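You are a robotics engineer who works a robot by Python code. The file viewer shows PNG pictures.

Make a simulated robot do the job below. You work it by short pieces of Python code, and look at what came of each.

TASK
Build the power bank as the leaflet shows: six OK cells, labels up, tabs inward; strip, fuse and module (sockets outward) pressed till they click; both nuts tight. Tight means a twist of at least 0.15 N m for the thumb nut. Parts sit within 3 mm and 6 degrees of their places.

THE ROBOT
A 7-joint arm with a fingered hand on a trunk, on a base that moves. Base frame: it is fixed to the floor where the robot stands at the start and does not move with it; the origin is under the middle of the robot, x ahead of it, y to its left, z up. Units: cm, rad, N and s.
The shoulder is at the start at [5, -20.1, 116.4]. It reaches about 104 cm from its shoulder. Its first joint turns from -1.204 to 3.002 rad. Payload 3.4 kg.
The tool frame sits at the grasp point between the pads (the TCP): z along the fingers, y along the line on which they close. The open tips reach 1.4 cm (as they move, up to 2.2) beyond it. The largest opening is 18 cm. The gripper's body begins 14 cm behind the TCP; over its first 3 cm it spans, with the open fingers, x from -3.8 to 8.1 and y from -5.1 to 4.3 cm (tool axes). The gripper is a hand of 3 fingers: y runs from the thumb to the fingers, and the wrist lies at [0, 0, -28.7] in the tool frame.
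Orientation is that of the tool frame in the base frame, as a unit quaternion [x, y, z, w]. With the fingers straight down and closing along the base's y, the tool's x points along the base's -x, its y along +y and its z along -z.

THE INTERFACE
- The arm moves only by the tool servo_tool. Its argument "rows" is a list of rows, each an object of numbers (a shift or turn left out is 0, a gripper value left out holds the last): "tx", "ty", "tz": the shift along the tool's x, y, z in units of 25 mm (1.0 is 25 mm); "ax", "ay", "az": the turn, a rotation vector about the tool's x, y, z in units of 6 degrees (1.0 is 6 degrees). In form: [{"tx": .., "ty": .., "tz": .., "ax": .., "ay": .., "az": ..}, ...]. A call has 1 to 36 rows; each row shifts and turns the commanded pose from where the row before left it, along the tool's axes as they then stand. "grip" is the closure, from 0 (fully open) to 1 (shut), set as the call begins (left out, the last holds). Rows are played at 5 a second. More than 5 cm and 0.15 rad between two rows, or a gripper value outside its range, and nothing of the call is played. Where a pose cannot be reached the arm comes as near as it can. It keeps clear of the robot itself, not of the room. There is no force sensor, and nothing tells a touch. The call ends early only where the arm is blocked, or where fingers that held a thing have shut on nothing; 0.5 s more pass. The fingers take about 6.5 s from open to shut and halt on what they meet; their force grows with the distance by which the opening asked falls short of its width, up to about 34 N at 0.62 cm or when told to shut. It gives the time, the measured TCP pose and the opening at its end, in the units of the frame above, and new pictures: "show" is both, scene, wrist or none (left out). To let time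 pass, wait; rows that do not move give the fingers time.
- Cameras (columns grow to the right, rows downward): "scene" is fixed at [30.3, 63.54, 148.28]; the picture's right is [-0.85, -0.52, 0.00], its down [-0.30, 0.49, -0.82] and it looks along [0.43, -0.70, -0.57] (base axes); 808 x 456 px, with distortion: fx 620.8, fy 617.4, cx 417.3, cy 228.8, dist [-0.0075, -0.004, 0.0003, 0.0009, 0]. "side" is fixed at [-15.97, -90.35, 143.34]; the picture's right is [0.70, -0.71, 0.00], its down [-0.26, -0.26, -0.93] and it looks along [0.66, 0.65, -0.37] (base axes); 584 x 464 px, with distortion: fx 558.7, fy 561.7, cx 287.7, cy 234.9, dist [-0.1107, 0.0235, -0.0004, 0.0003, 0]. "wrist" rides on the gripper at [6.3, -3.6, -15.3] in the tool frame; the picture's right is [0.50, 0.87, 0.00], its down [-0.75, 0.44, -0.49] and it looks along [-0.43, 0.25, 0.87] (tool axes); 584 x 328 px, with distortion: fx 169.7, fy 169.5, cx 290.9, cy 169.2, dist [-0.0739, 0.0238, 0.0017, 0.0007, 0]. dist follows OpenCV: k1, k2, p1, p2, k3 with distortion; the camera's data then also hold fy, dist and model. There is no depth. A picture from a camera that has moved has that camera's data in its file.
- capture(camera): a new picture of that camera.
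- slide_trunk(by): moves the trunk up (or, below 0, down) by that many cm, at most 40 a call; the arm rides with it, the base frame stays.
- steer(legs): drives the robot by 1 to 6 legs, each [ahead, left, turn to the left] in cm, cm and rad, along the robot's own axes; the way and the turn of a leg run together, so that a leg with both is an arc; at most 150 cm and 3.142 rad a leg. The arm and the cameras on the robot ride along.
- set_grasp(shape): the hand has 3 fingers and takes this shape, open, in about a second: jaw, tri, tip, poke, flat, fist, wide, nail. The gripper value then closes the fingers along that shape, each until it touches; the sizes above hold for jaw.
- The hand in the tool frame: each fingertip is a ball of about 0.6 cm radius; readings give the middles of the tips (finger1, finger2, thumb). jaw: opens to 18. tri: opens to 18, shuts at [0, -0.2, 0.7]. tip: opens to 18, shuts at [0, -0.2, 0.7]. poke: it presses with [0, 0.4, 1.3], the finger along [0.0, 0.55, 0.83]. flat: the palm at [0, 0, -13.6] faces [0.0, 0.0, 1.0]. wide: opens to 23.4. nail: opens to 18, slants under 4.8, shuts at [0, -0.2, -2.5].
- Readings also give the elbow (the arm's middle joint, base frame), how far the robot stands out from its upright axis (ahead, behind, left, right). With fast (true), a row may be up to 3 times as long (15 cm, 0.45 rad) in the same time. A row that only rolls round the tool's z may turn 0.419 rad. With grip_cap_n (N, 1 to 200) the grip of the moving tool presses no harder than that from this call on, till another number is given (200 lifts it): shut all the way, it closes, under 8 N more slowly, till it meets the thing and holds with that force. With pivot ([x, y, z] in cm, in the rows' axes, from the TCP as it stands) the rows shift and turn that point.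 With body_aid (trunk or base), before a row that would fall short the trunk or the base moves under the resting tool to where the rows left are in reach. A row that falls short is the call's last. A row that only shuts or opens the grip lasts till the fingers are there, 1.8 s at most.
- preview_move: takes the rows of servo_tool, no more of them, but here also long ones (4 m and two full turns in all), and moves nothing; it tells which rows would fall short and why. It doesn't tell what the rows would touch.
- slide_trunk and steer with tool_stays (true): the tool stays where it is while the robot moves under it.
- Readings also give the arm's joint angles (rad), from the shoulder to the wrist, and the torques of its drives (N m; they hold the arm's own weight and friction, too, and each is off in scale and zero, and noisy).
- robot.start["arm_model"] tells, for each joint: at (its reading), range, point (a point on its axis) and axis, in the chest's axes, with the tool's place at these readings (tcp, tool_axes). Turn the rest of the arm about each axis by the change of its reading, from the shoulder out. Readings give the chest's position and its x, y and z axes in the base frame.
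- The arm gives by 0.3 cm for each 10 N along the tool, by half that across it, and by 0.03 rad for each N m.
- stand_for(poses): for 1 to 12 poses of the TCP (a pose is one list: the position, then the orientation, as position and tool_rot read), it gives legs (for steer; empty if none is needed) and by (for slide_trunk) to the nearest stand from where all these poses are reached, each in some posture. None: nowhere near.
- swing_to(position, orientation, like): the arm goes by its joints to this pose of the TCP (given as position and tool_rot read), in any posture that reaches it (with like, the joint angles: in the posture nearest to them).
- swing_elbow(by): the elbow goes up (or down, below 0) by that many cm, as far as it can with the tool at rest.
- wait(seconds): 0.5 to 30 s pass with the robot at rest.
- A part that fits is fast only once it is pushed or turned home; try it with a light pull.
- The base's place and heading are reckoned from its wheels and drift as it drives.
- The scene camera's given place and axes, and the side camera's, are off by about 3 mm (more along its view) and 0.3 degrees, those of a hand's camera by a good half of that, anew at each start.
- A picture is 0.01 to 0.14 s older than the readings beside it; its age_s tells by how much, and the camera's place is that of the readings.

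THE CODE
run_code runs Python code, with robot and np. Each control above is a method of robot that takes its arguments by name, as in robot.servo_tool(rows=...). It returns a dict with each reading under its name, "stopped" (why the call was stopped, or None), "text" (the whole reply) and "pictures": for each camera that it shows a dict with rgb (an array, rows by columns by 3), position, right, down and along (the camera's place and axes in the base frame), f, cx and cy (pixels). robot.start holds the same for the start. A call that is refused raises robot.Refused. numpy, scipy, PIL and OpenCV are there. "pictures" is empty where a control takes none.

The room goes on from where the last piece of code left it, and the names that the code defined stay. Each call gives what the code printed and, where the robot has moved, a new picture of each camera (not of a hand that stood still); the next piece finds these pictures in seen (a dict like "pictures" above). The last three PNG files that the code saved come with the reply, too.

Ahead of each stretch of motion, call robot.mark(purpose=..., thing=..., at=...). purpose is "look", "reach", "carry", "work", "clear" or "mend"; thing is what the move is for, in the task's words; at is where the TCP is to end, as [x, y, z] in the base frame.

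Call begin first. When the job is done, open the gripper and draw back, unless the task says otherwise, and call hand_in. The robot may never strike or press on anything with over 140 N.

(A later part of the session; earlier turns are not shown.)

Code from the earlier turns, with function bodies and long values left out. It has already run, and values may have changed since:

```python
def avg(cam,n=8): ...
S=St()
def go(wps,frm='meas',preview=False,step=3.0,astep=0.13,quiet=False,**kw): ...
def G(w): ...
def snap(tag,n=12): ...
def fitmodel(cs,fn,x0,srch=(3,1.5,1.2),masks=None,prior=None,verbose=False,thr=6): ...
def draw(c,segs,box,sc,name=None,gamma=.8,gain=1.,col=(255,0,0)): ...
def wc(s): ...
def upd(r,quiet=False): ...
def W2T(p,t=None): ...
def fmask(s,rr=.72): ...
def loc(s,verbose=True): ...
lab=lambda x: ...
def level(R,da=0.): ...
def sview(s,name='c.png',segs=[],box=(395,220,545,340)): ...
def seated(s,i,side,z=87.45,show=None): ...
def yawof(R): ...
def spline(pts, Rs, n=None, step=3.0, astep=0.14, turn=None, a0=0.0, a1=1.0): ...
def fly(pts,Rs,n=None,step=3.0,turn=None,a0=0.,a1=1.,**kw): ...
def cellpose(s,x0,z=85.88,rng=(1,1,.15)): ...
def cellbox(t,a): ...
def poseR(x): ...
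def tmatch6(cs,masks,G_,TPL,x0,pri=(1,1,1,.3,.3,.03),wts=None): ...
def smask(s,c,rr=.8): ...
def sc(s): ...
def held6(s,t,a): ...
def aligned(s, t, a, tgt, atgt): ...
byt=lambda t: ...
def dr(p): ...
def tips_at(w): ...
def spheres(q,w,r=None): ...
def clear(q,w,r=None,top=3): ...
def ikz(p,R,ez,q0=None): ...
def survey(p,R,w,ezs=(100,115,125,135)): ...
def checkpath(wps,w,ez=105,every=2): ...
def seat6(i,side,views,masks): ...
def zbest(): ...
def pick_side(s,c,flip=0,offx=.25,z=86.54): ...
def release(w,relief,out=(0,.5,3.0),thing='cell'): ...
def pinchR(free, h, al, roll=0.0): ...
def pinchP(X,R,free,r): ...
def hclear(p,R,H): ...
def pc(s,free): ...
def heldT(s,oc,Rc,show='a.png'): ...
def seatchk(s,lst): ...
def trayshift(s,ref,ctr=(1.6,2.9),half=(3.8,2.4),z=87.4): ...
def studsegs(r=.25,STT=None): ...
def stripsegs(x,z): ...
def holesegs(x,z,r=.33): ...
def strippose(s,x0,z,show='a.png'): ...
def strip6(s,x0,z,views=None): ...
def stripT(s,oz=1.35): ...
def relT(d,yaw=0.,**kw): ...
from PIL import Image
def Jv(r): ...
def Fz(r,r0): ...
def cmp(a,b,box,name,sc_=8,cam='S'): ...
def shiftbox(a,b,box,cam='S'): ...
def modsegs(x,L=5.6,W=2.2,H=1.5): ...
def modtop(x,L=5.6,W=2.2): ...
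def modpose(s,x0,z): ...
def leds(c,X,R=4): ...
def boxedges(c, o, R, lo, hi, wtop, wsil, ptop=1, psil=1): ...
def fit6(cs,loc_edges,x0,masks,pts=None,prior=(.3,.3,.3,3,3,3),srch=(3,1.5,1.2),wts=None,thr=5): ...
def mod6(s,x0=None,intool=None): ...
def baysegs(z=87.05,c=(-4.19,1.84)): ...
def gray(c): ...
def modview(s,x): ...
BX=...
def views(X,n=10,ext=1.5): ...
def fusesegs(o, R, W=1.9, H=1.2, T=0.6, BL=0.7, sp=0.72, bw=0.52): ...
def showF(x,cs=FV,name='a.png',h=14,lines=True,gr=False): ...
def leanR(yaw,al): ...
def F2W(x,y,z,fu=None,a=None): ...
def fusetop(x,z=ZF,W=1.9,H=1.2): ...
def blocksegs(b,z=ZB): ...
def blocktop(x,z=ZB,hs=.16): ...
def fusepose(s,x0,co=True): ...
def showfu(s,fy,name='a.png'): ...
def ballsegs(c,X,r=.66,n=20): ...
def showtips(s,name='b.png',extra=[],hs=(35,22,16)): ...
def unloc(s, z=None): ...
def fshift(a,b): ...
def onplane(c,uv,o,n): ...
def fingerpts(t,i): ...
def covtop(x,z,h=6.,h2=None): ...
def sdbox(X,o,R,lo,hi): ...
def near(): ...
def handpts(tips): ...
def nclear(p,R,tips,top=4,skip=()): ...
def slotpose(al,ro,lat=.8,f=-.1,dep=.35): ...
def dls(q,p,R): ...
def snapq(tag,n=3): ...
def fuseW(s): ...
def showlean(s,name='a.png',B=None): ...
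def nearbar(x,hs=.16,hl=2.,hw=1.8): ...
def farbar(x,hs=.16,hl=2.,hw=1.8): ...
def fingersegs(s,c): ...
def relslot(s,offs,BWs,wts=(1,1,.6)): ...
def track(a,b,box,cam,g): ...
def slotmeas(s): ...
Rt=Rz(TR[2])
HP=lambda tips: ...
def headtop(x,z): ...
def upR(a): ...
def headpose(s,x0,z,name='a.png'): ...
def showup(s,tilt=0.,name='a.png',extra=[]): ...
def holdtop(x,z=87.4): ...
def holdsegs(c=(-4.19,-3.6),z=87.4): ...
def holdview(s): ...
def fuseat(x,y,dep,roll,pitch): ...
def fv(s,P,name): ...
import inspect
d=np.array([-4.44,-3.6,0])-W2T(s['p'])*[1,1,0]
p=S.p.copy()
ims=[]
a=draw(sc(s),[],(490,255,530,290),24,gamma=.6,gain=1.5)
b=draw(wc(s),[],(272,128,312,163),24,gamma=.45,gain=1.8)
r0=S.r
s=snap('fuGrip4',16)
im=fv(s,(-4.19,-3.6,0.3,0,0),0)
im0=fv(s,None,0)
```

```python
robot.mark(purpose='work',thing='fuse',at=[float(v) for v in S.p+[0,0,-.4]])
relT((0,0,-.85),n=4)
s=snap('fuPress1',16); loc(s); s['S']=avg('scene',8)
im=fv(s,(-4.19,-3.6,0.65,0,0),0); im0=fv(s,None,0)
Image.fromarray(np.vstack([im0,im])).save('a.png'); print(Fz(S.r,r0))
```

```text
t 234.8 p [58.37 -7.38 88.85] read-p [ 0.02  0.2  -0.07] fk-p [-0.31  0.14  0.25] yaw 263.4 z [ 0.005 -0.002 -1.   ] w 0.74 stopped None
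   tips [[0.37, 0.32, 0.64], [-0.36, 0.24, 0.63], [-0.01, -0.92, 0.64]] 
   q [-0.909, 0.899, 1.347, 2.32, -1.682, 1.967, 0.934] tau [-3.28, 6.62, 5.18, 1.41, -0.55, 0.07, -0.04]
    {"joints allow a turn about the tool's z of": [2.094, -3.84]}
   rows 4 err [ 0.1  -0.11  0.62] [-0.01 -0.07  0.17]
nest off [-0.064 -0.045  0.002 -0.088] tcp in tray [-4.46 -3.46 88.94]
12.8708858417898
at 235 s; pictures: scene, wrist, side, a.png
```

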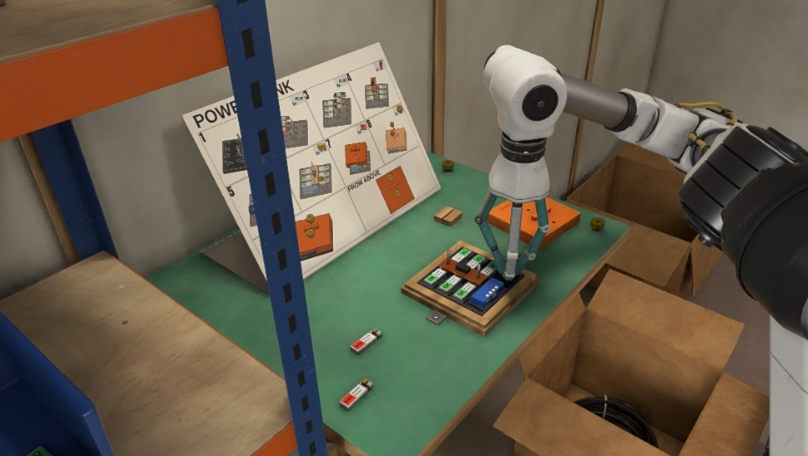

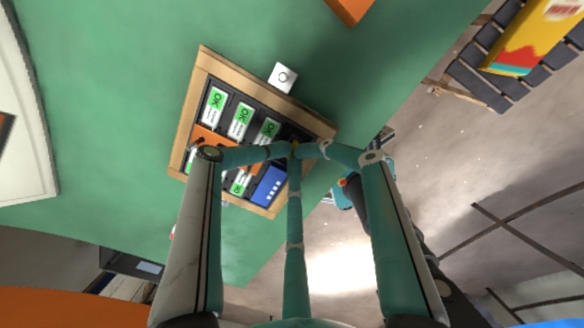

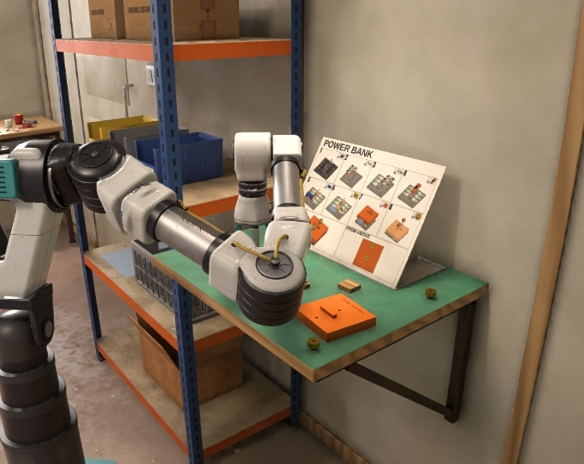

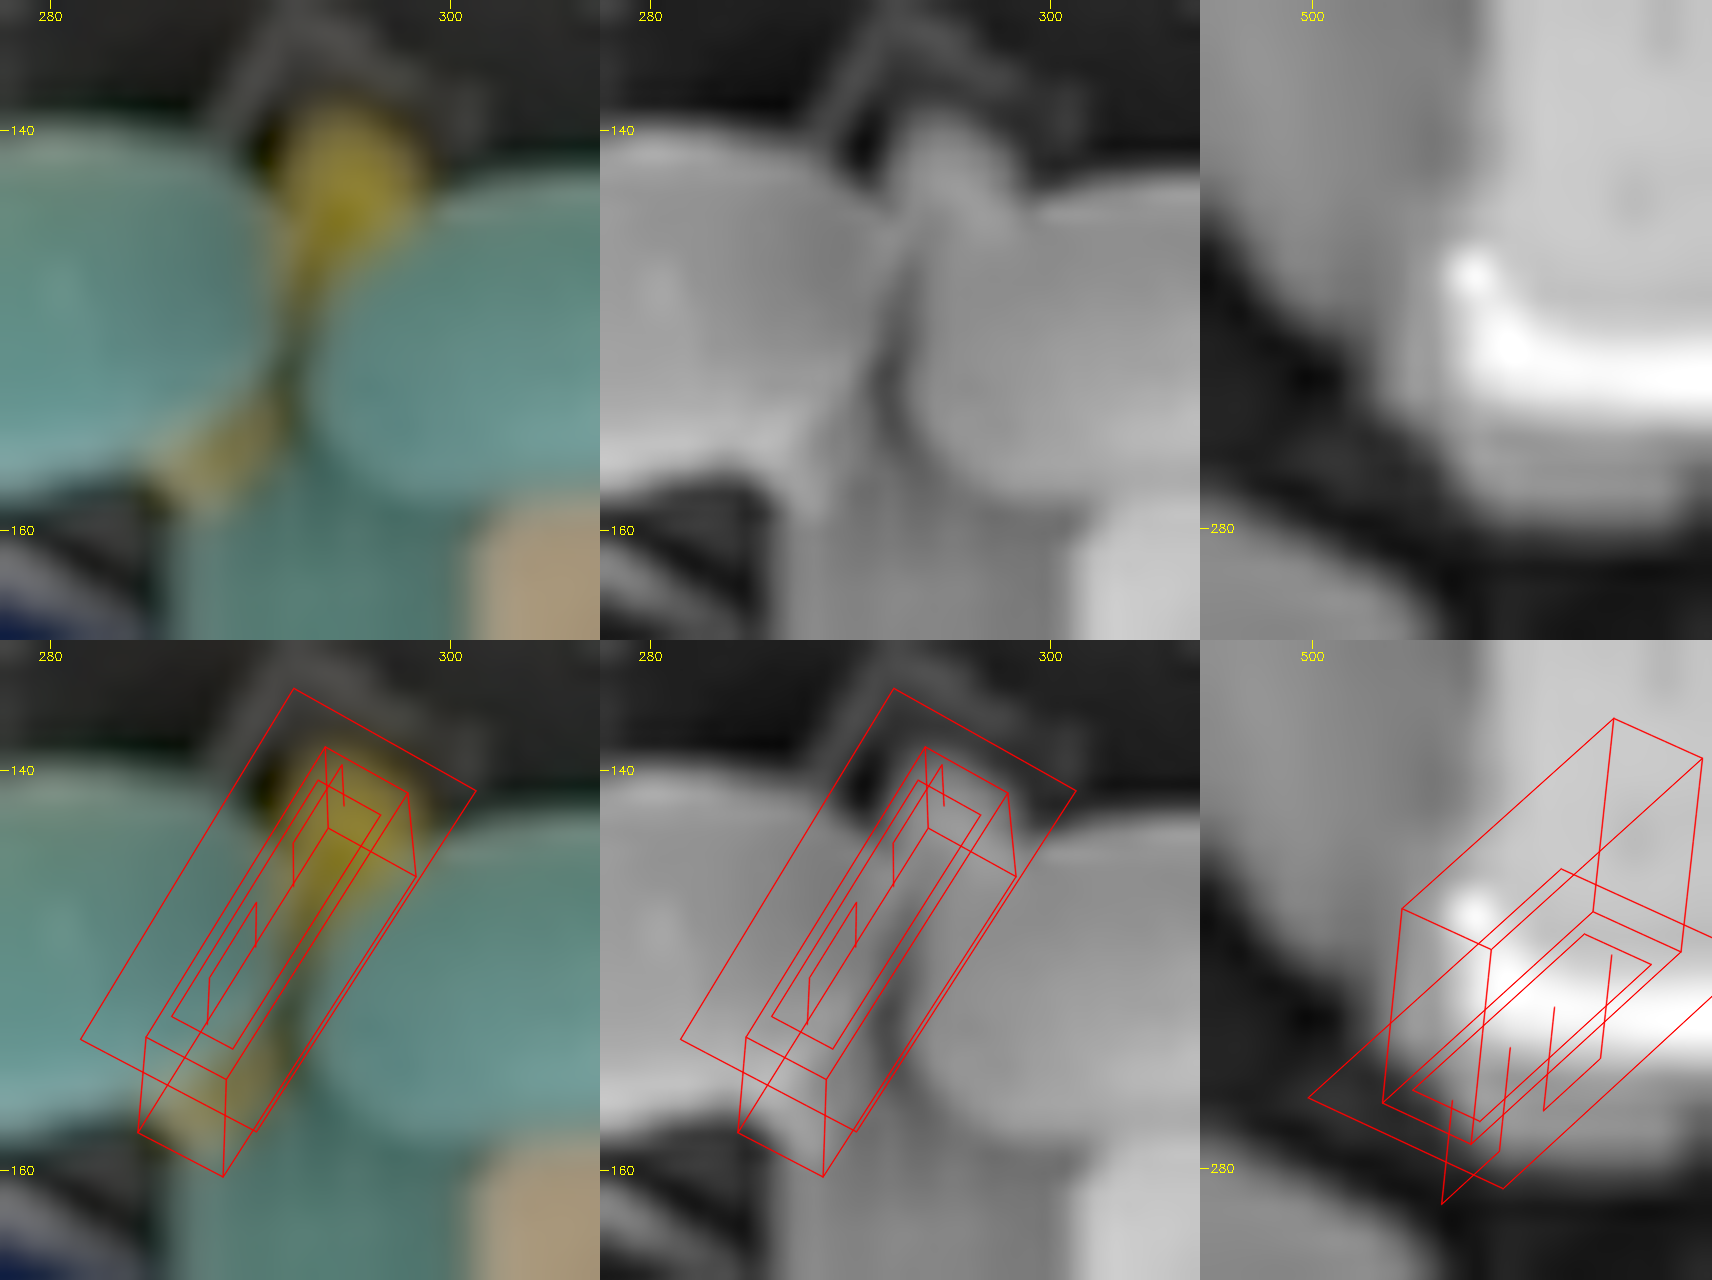

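```python
relT((0,0,-.5),n=3)
s=snap('fuPress2',16); loc(s); s['S']=avg('scene',8)
im=fv(s,(-4.19,-3.6,0.65,0,0),0); im0=fv(s,None,0)
Image.fromarray(np.vstack([im0,im])).save('a.png'); print(Fz(S.r,r0)); print(BX)
```

```text
t 235.8 p [58.41 -7.25 88.61] read-p [-0.06  0.1   0.09] fk-p [-0.32  0.09  0.33] yaw 263.5 z [ 0.008 -0.002 -1.   ] w 0.72 stopped None
   tips [[0.29, 0.47, 0.52], [-0.36, 0.24, 0.63], [-0.01, -0.92, 0.64]] 
   q [-0.909, 0.894, 1.34, 2.32, -1.691, 1.96, 0.929] tau [-5.21, 4.92, 2.2, 0.72, -1.11, 0.82, -0.05]
    {"joints allow a turn about the tool's z of": [2.094, -3.84]}
   rows 3 err [0.04 0.13 0.25] [ 0.02 -0.18  0.08]
nest off [-0.045  0.027  0.002 -0.124] tcp in tray [-4.45 -3.39 88.73]
25.03822314891849
{'modend': (469, 293, 484, 304), 'led': (484, 293, 489, 298), 'cellL1': (452, 287, 467, 300), 'cellL3': (424, 272, 440, 285), 'traycorner': (470, 306, 490, 316)}
at 236 s; pictures: scene, wrist, side, a.png
```

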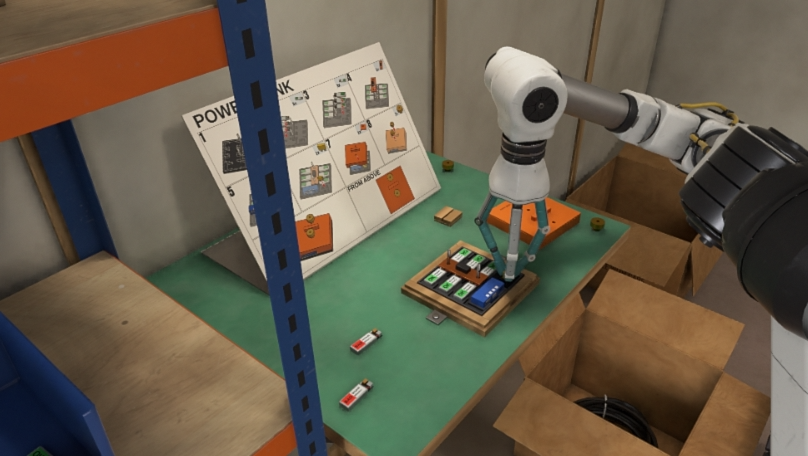

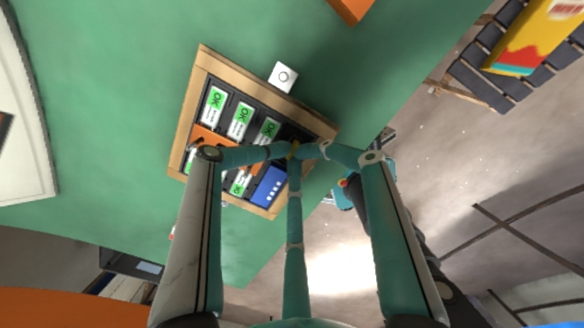

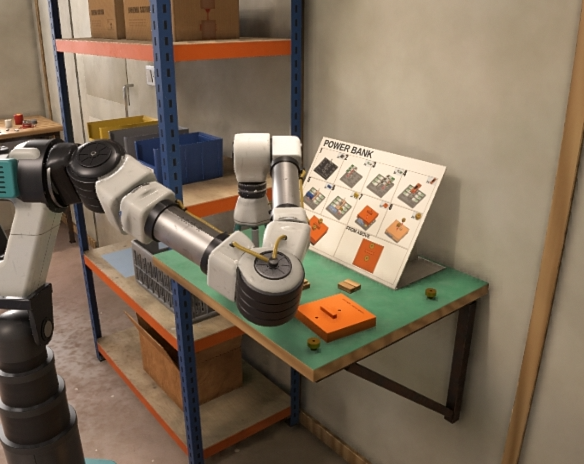

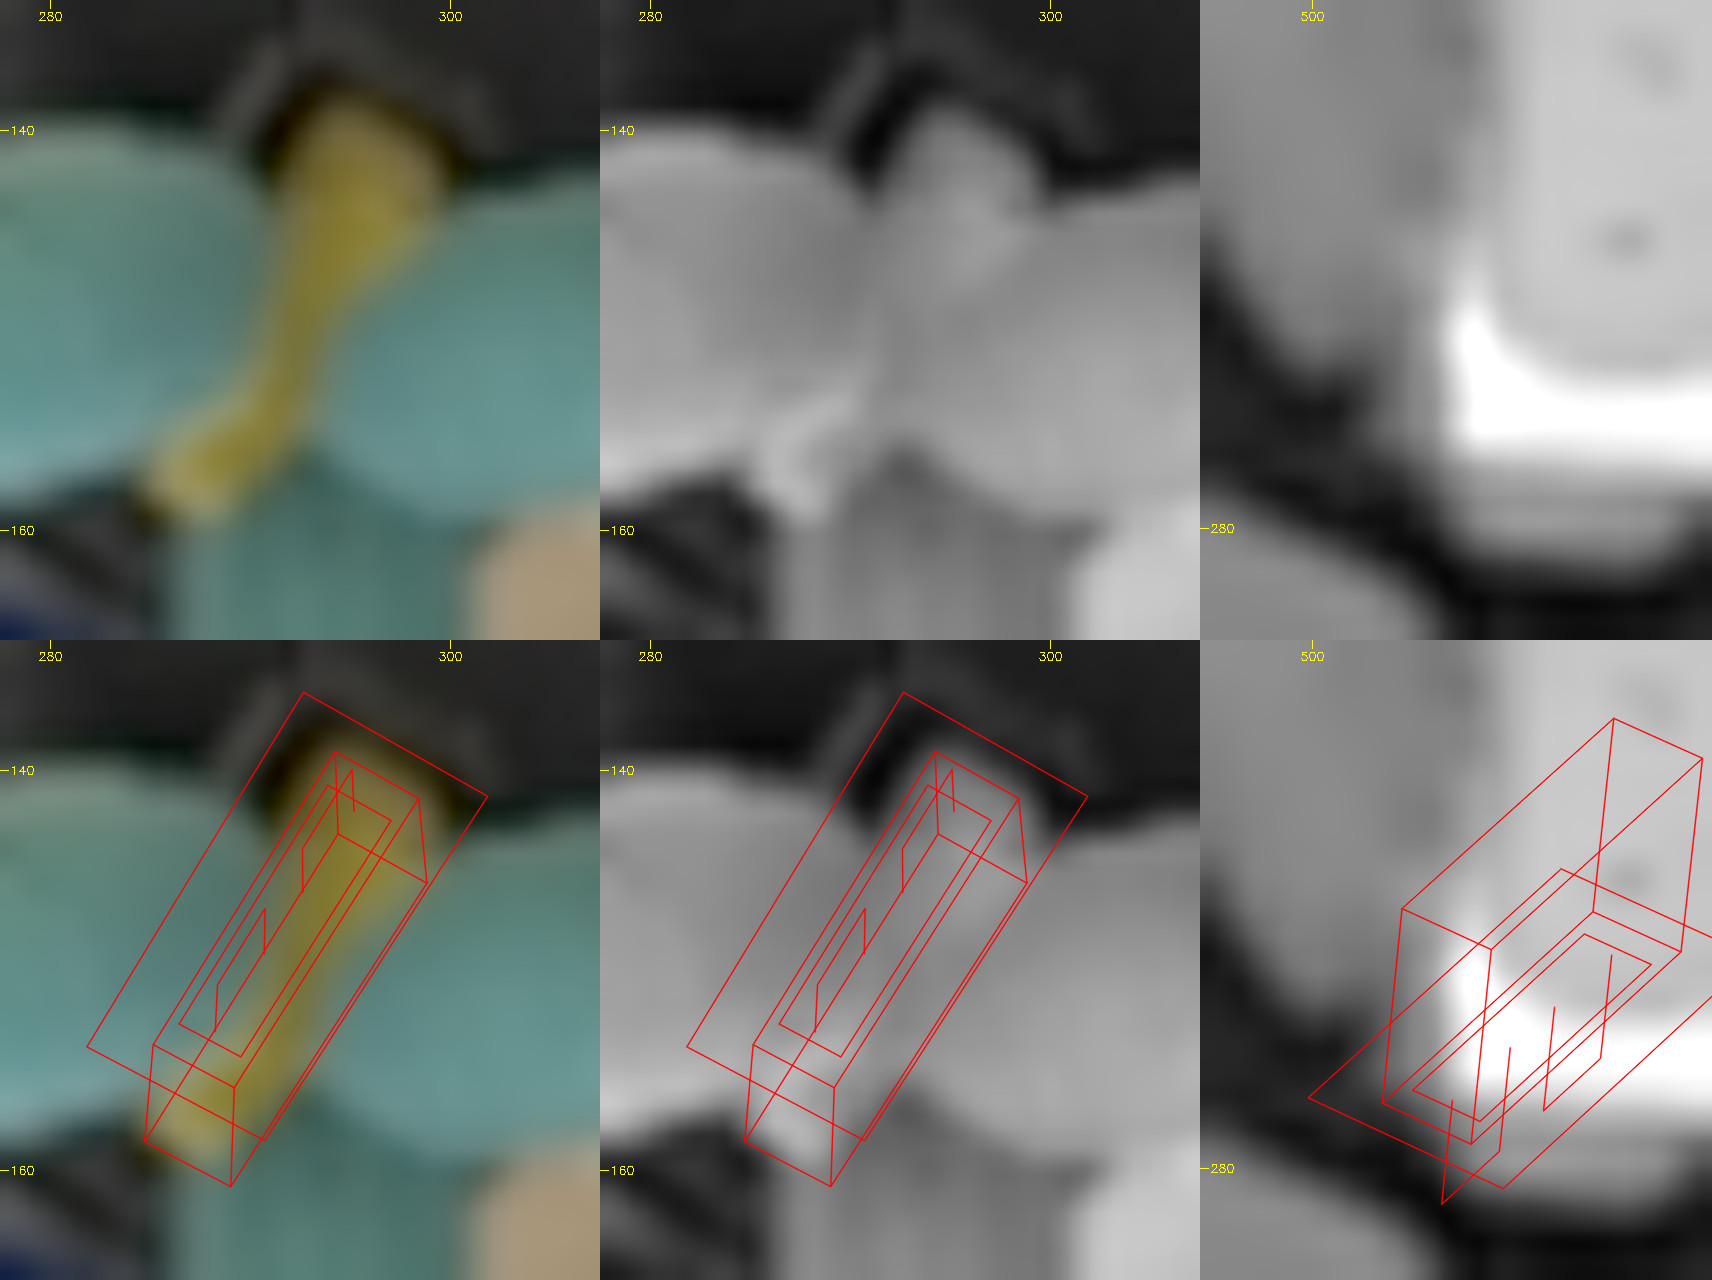

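```python
robot.mark(purpose='work',thing='fuse',at=[float(v) for v in S.p+[0,0,.35]])
relT((0,0,1.2),n=4,grip_cap_n=10)
s=snap('fuPull',16); loc(s); s['S']=avg('scene',8)
im=fv(s,(-4.19,-3.6,0.65,0,0),0); im0=fv(s,None,0)
Image.fromarray(np.vstack([im0,im])).save('a.png'); print(Fz(S.r,r0))
BX2=dict(BX); BX2.update(cellR1=(485,262,494,272),cellR2=(470,256,484,268),cellR3=(456,248,470,262),trayR=(514,272,526,283),nest=(522,278,538,292))
for k,b in BX2.items(): print(k,shiftbox(byt('fuGrip4'),s,b).round(2),shiftbox(byt('fuGrip4'),byt('fuPress2'),b).round(2))
cmp(byt('fuGrip4'),s,(440,240,545,320),'b.png',6)
```

```text
t 237.0 p [58.51 -7.2  88.89] read-p [ 0.03 -0.03 -0.01] fk-p [-0.41 -0.05  0.27] yaw 263.3 z [ 0.004 -0.002 -1.   ] w 0.59 stopped None
   tips [[0.29, 0.47, 0.52], [-0.47, 0.42, 0.58], [-0.01, -0.92, 0.64]] 
   q [-0.906, 0.901, 1.347, 2.321, -1.679, 1.972, 0.941] tau [-0.74, 9.37, 8.05, 1.61, 0.55, 0.31, -0.02]
    {"joints allow a turn about the tool's z of": [2.094, -3.84]}
   rows 4 err [ 0.1   0.05 -0.91] [-0.05  0.26 -0.13]
nest off [ 0.008  0.135  0.003 -0.09 ] tcp in tray [-4.4  -3.44 88.98]
-1.3263195272249828
modend [-0.18  0.02] [-0.39  0.28]
led [-0.24  0.15] [-0.38  0.4 ]
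cellL1 [-0.29  0.1 ] [-0.36  0.14]
cellL3 [-0.31  0.01] [-0.53  0.13]
traycorner [-0.07 -0.  ] [-0.08  0.01]
cellR1 [-0.43  0.17] [-0.59  0.41]
cellR2 [-0.28  0.  ] [-0.3   0.13]
cellR3 [-0.31 -0.1 ] [-0.37 -0.04]
trayR [-0.64  1.03] [-0.48  1.66]
nest [ 0.04 -0.12] [ 0.04 -0.07]
at 237 s; pictures: scene, wrist, side, a.png, b.png
```

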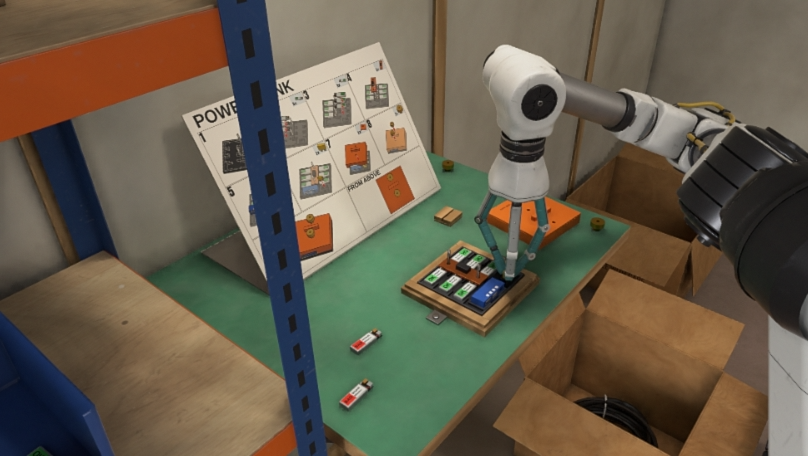

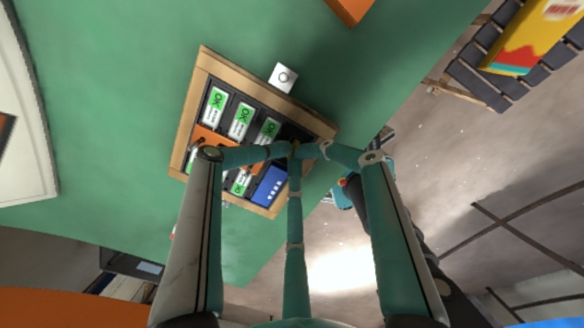

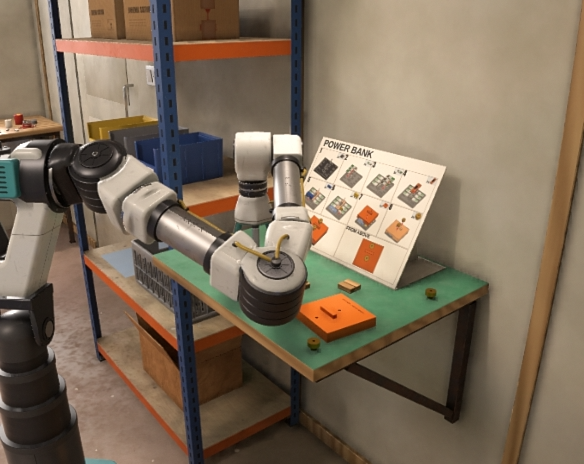

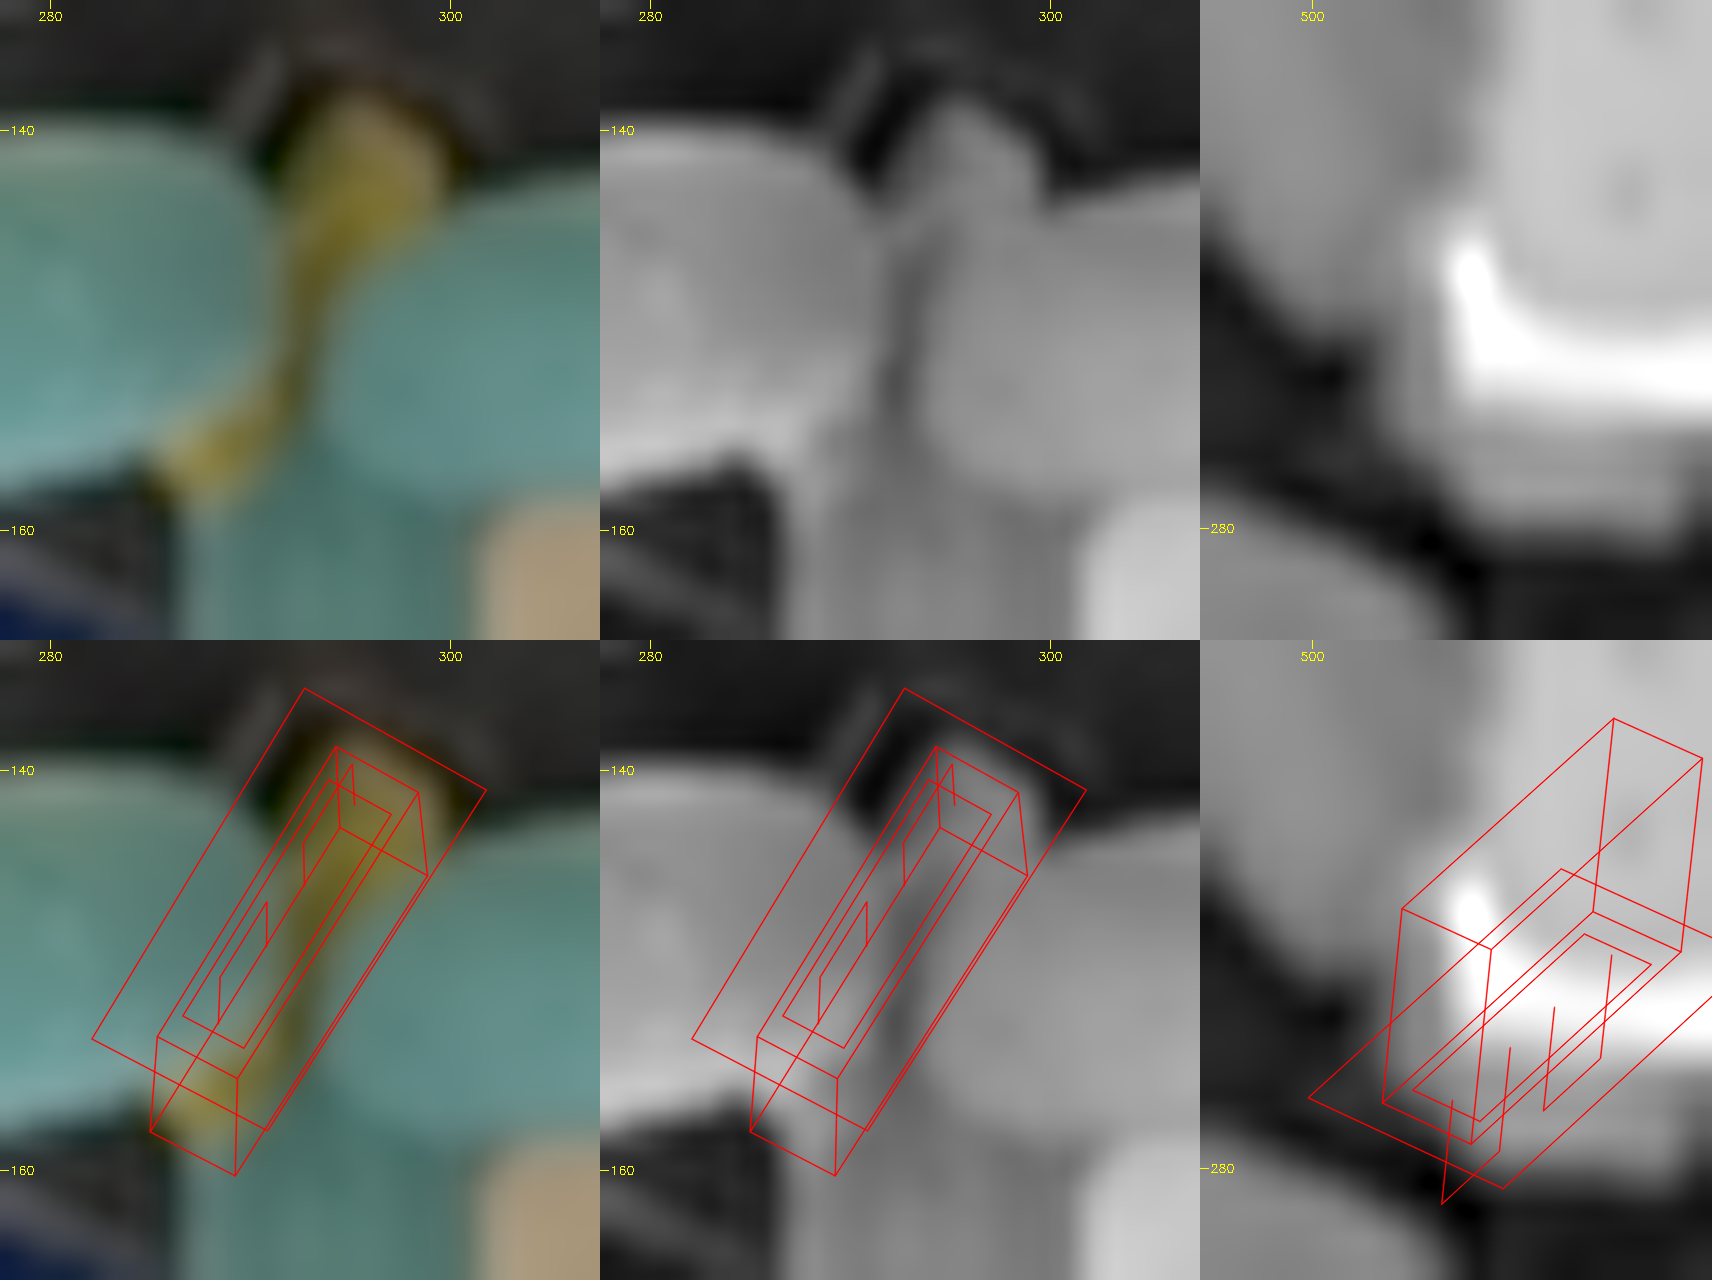

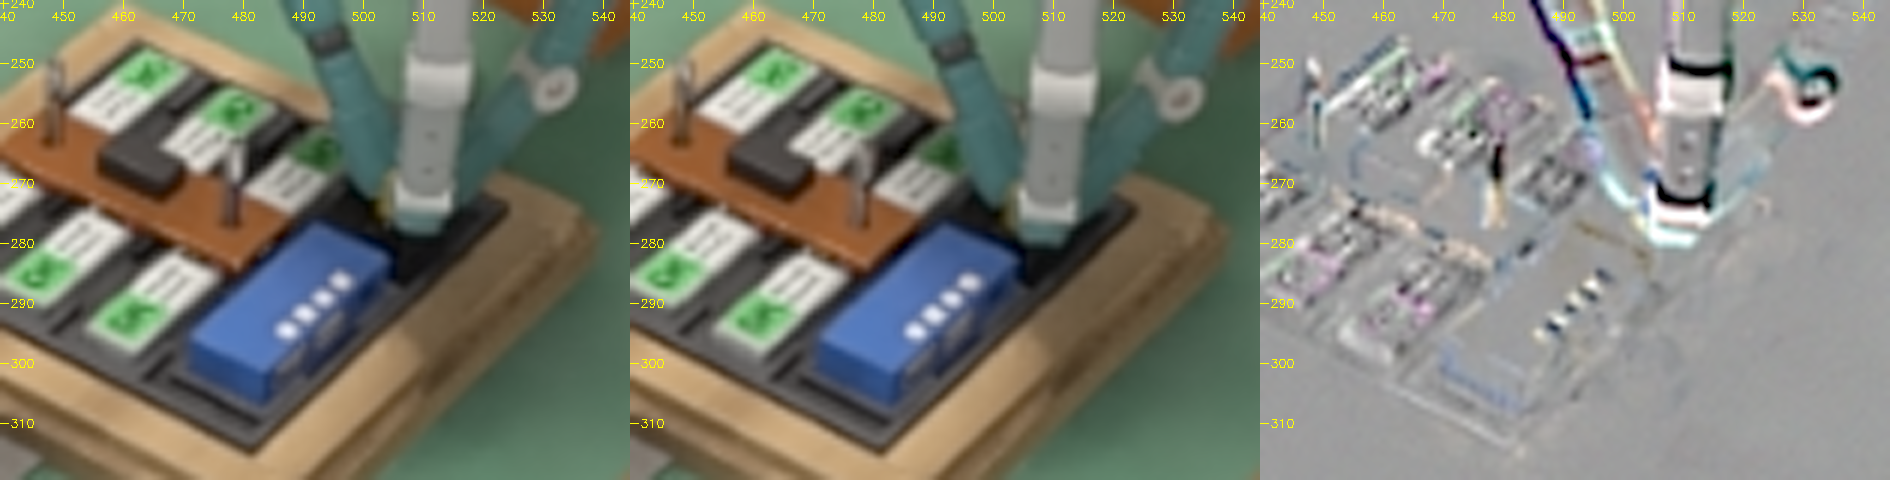

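```python
relT((0,0,.4),n=2)
s=snap('fuPull2',16); loc(s); s['S']=avg('scene',8)
im=fv(s,(-4.19,-3.6,0.65,0,0),0); im0=fv(s,None,0)
Image.fromarray(np.vstack([im0,im])).save('a.png'); print(Fz(S.r,r0))
for k,b in BX2.items(): print(k,shiftbox(byt('fuPull'),s,b).round(2))
cmp(byt('fuPull'),s,(440,240,545,320),'b.png',6)
```

```text
t 237.8 p [58.4  -7.32 89.34] read-p [ 0.   -0.06 -0.02] fk-p [-0.24  0.07  0.3 ] yaw 263.2 z [ 0.004 -0.003 -1.   ] w 0.57 stopped None
   tips [[0.29, 0.47, 0.52], [-0.51, 0.42, 0.71], [-0.01, -0.92, 0.64]] 
   q [-0.902, 0.908, 1.358, 2.321, -1.67, 1.983, 0.948] tau [-0.58, 9.41, 7.89, 1.43, 0.68, 0.27, 0.05]
    {"joints allow a turn about the tool's z of": [2.094, -3.84]}
   rows 2 err [-0.11 -0.12  0.05] [-0.03 -0.02 -0.14]
nest off [-0.148 -0.024 -0.001  0.089] tcp in tray [-4.35 -3.41 89.25]
-1.18208977496208
modend [ 0.19 -2.01]
led [-0.04 -2.36]
cellL1 [ 0.03 -1.57]
cellL3 [ 0.12 -0.47]
traycorner [ 0.24 -0.04]
cellR1 [ 0.17 -1.46]
cellR2 [-0.04 -0.83]
cellR3 [ 0.28 -0.52]
trayR [ 0.64 -1.52]
nest [-0.08  0.36]
at 238 s; pictures: scene, wrist, side, a.png, b.png
```

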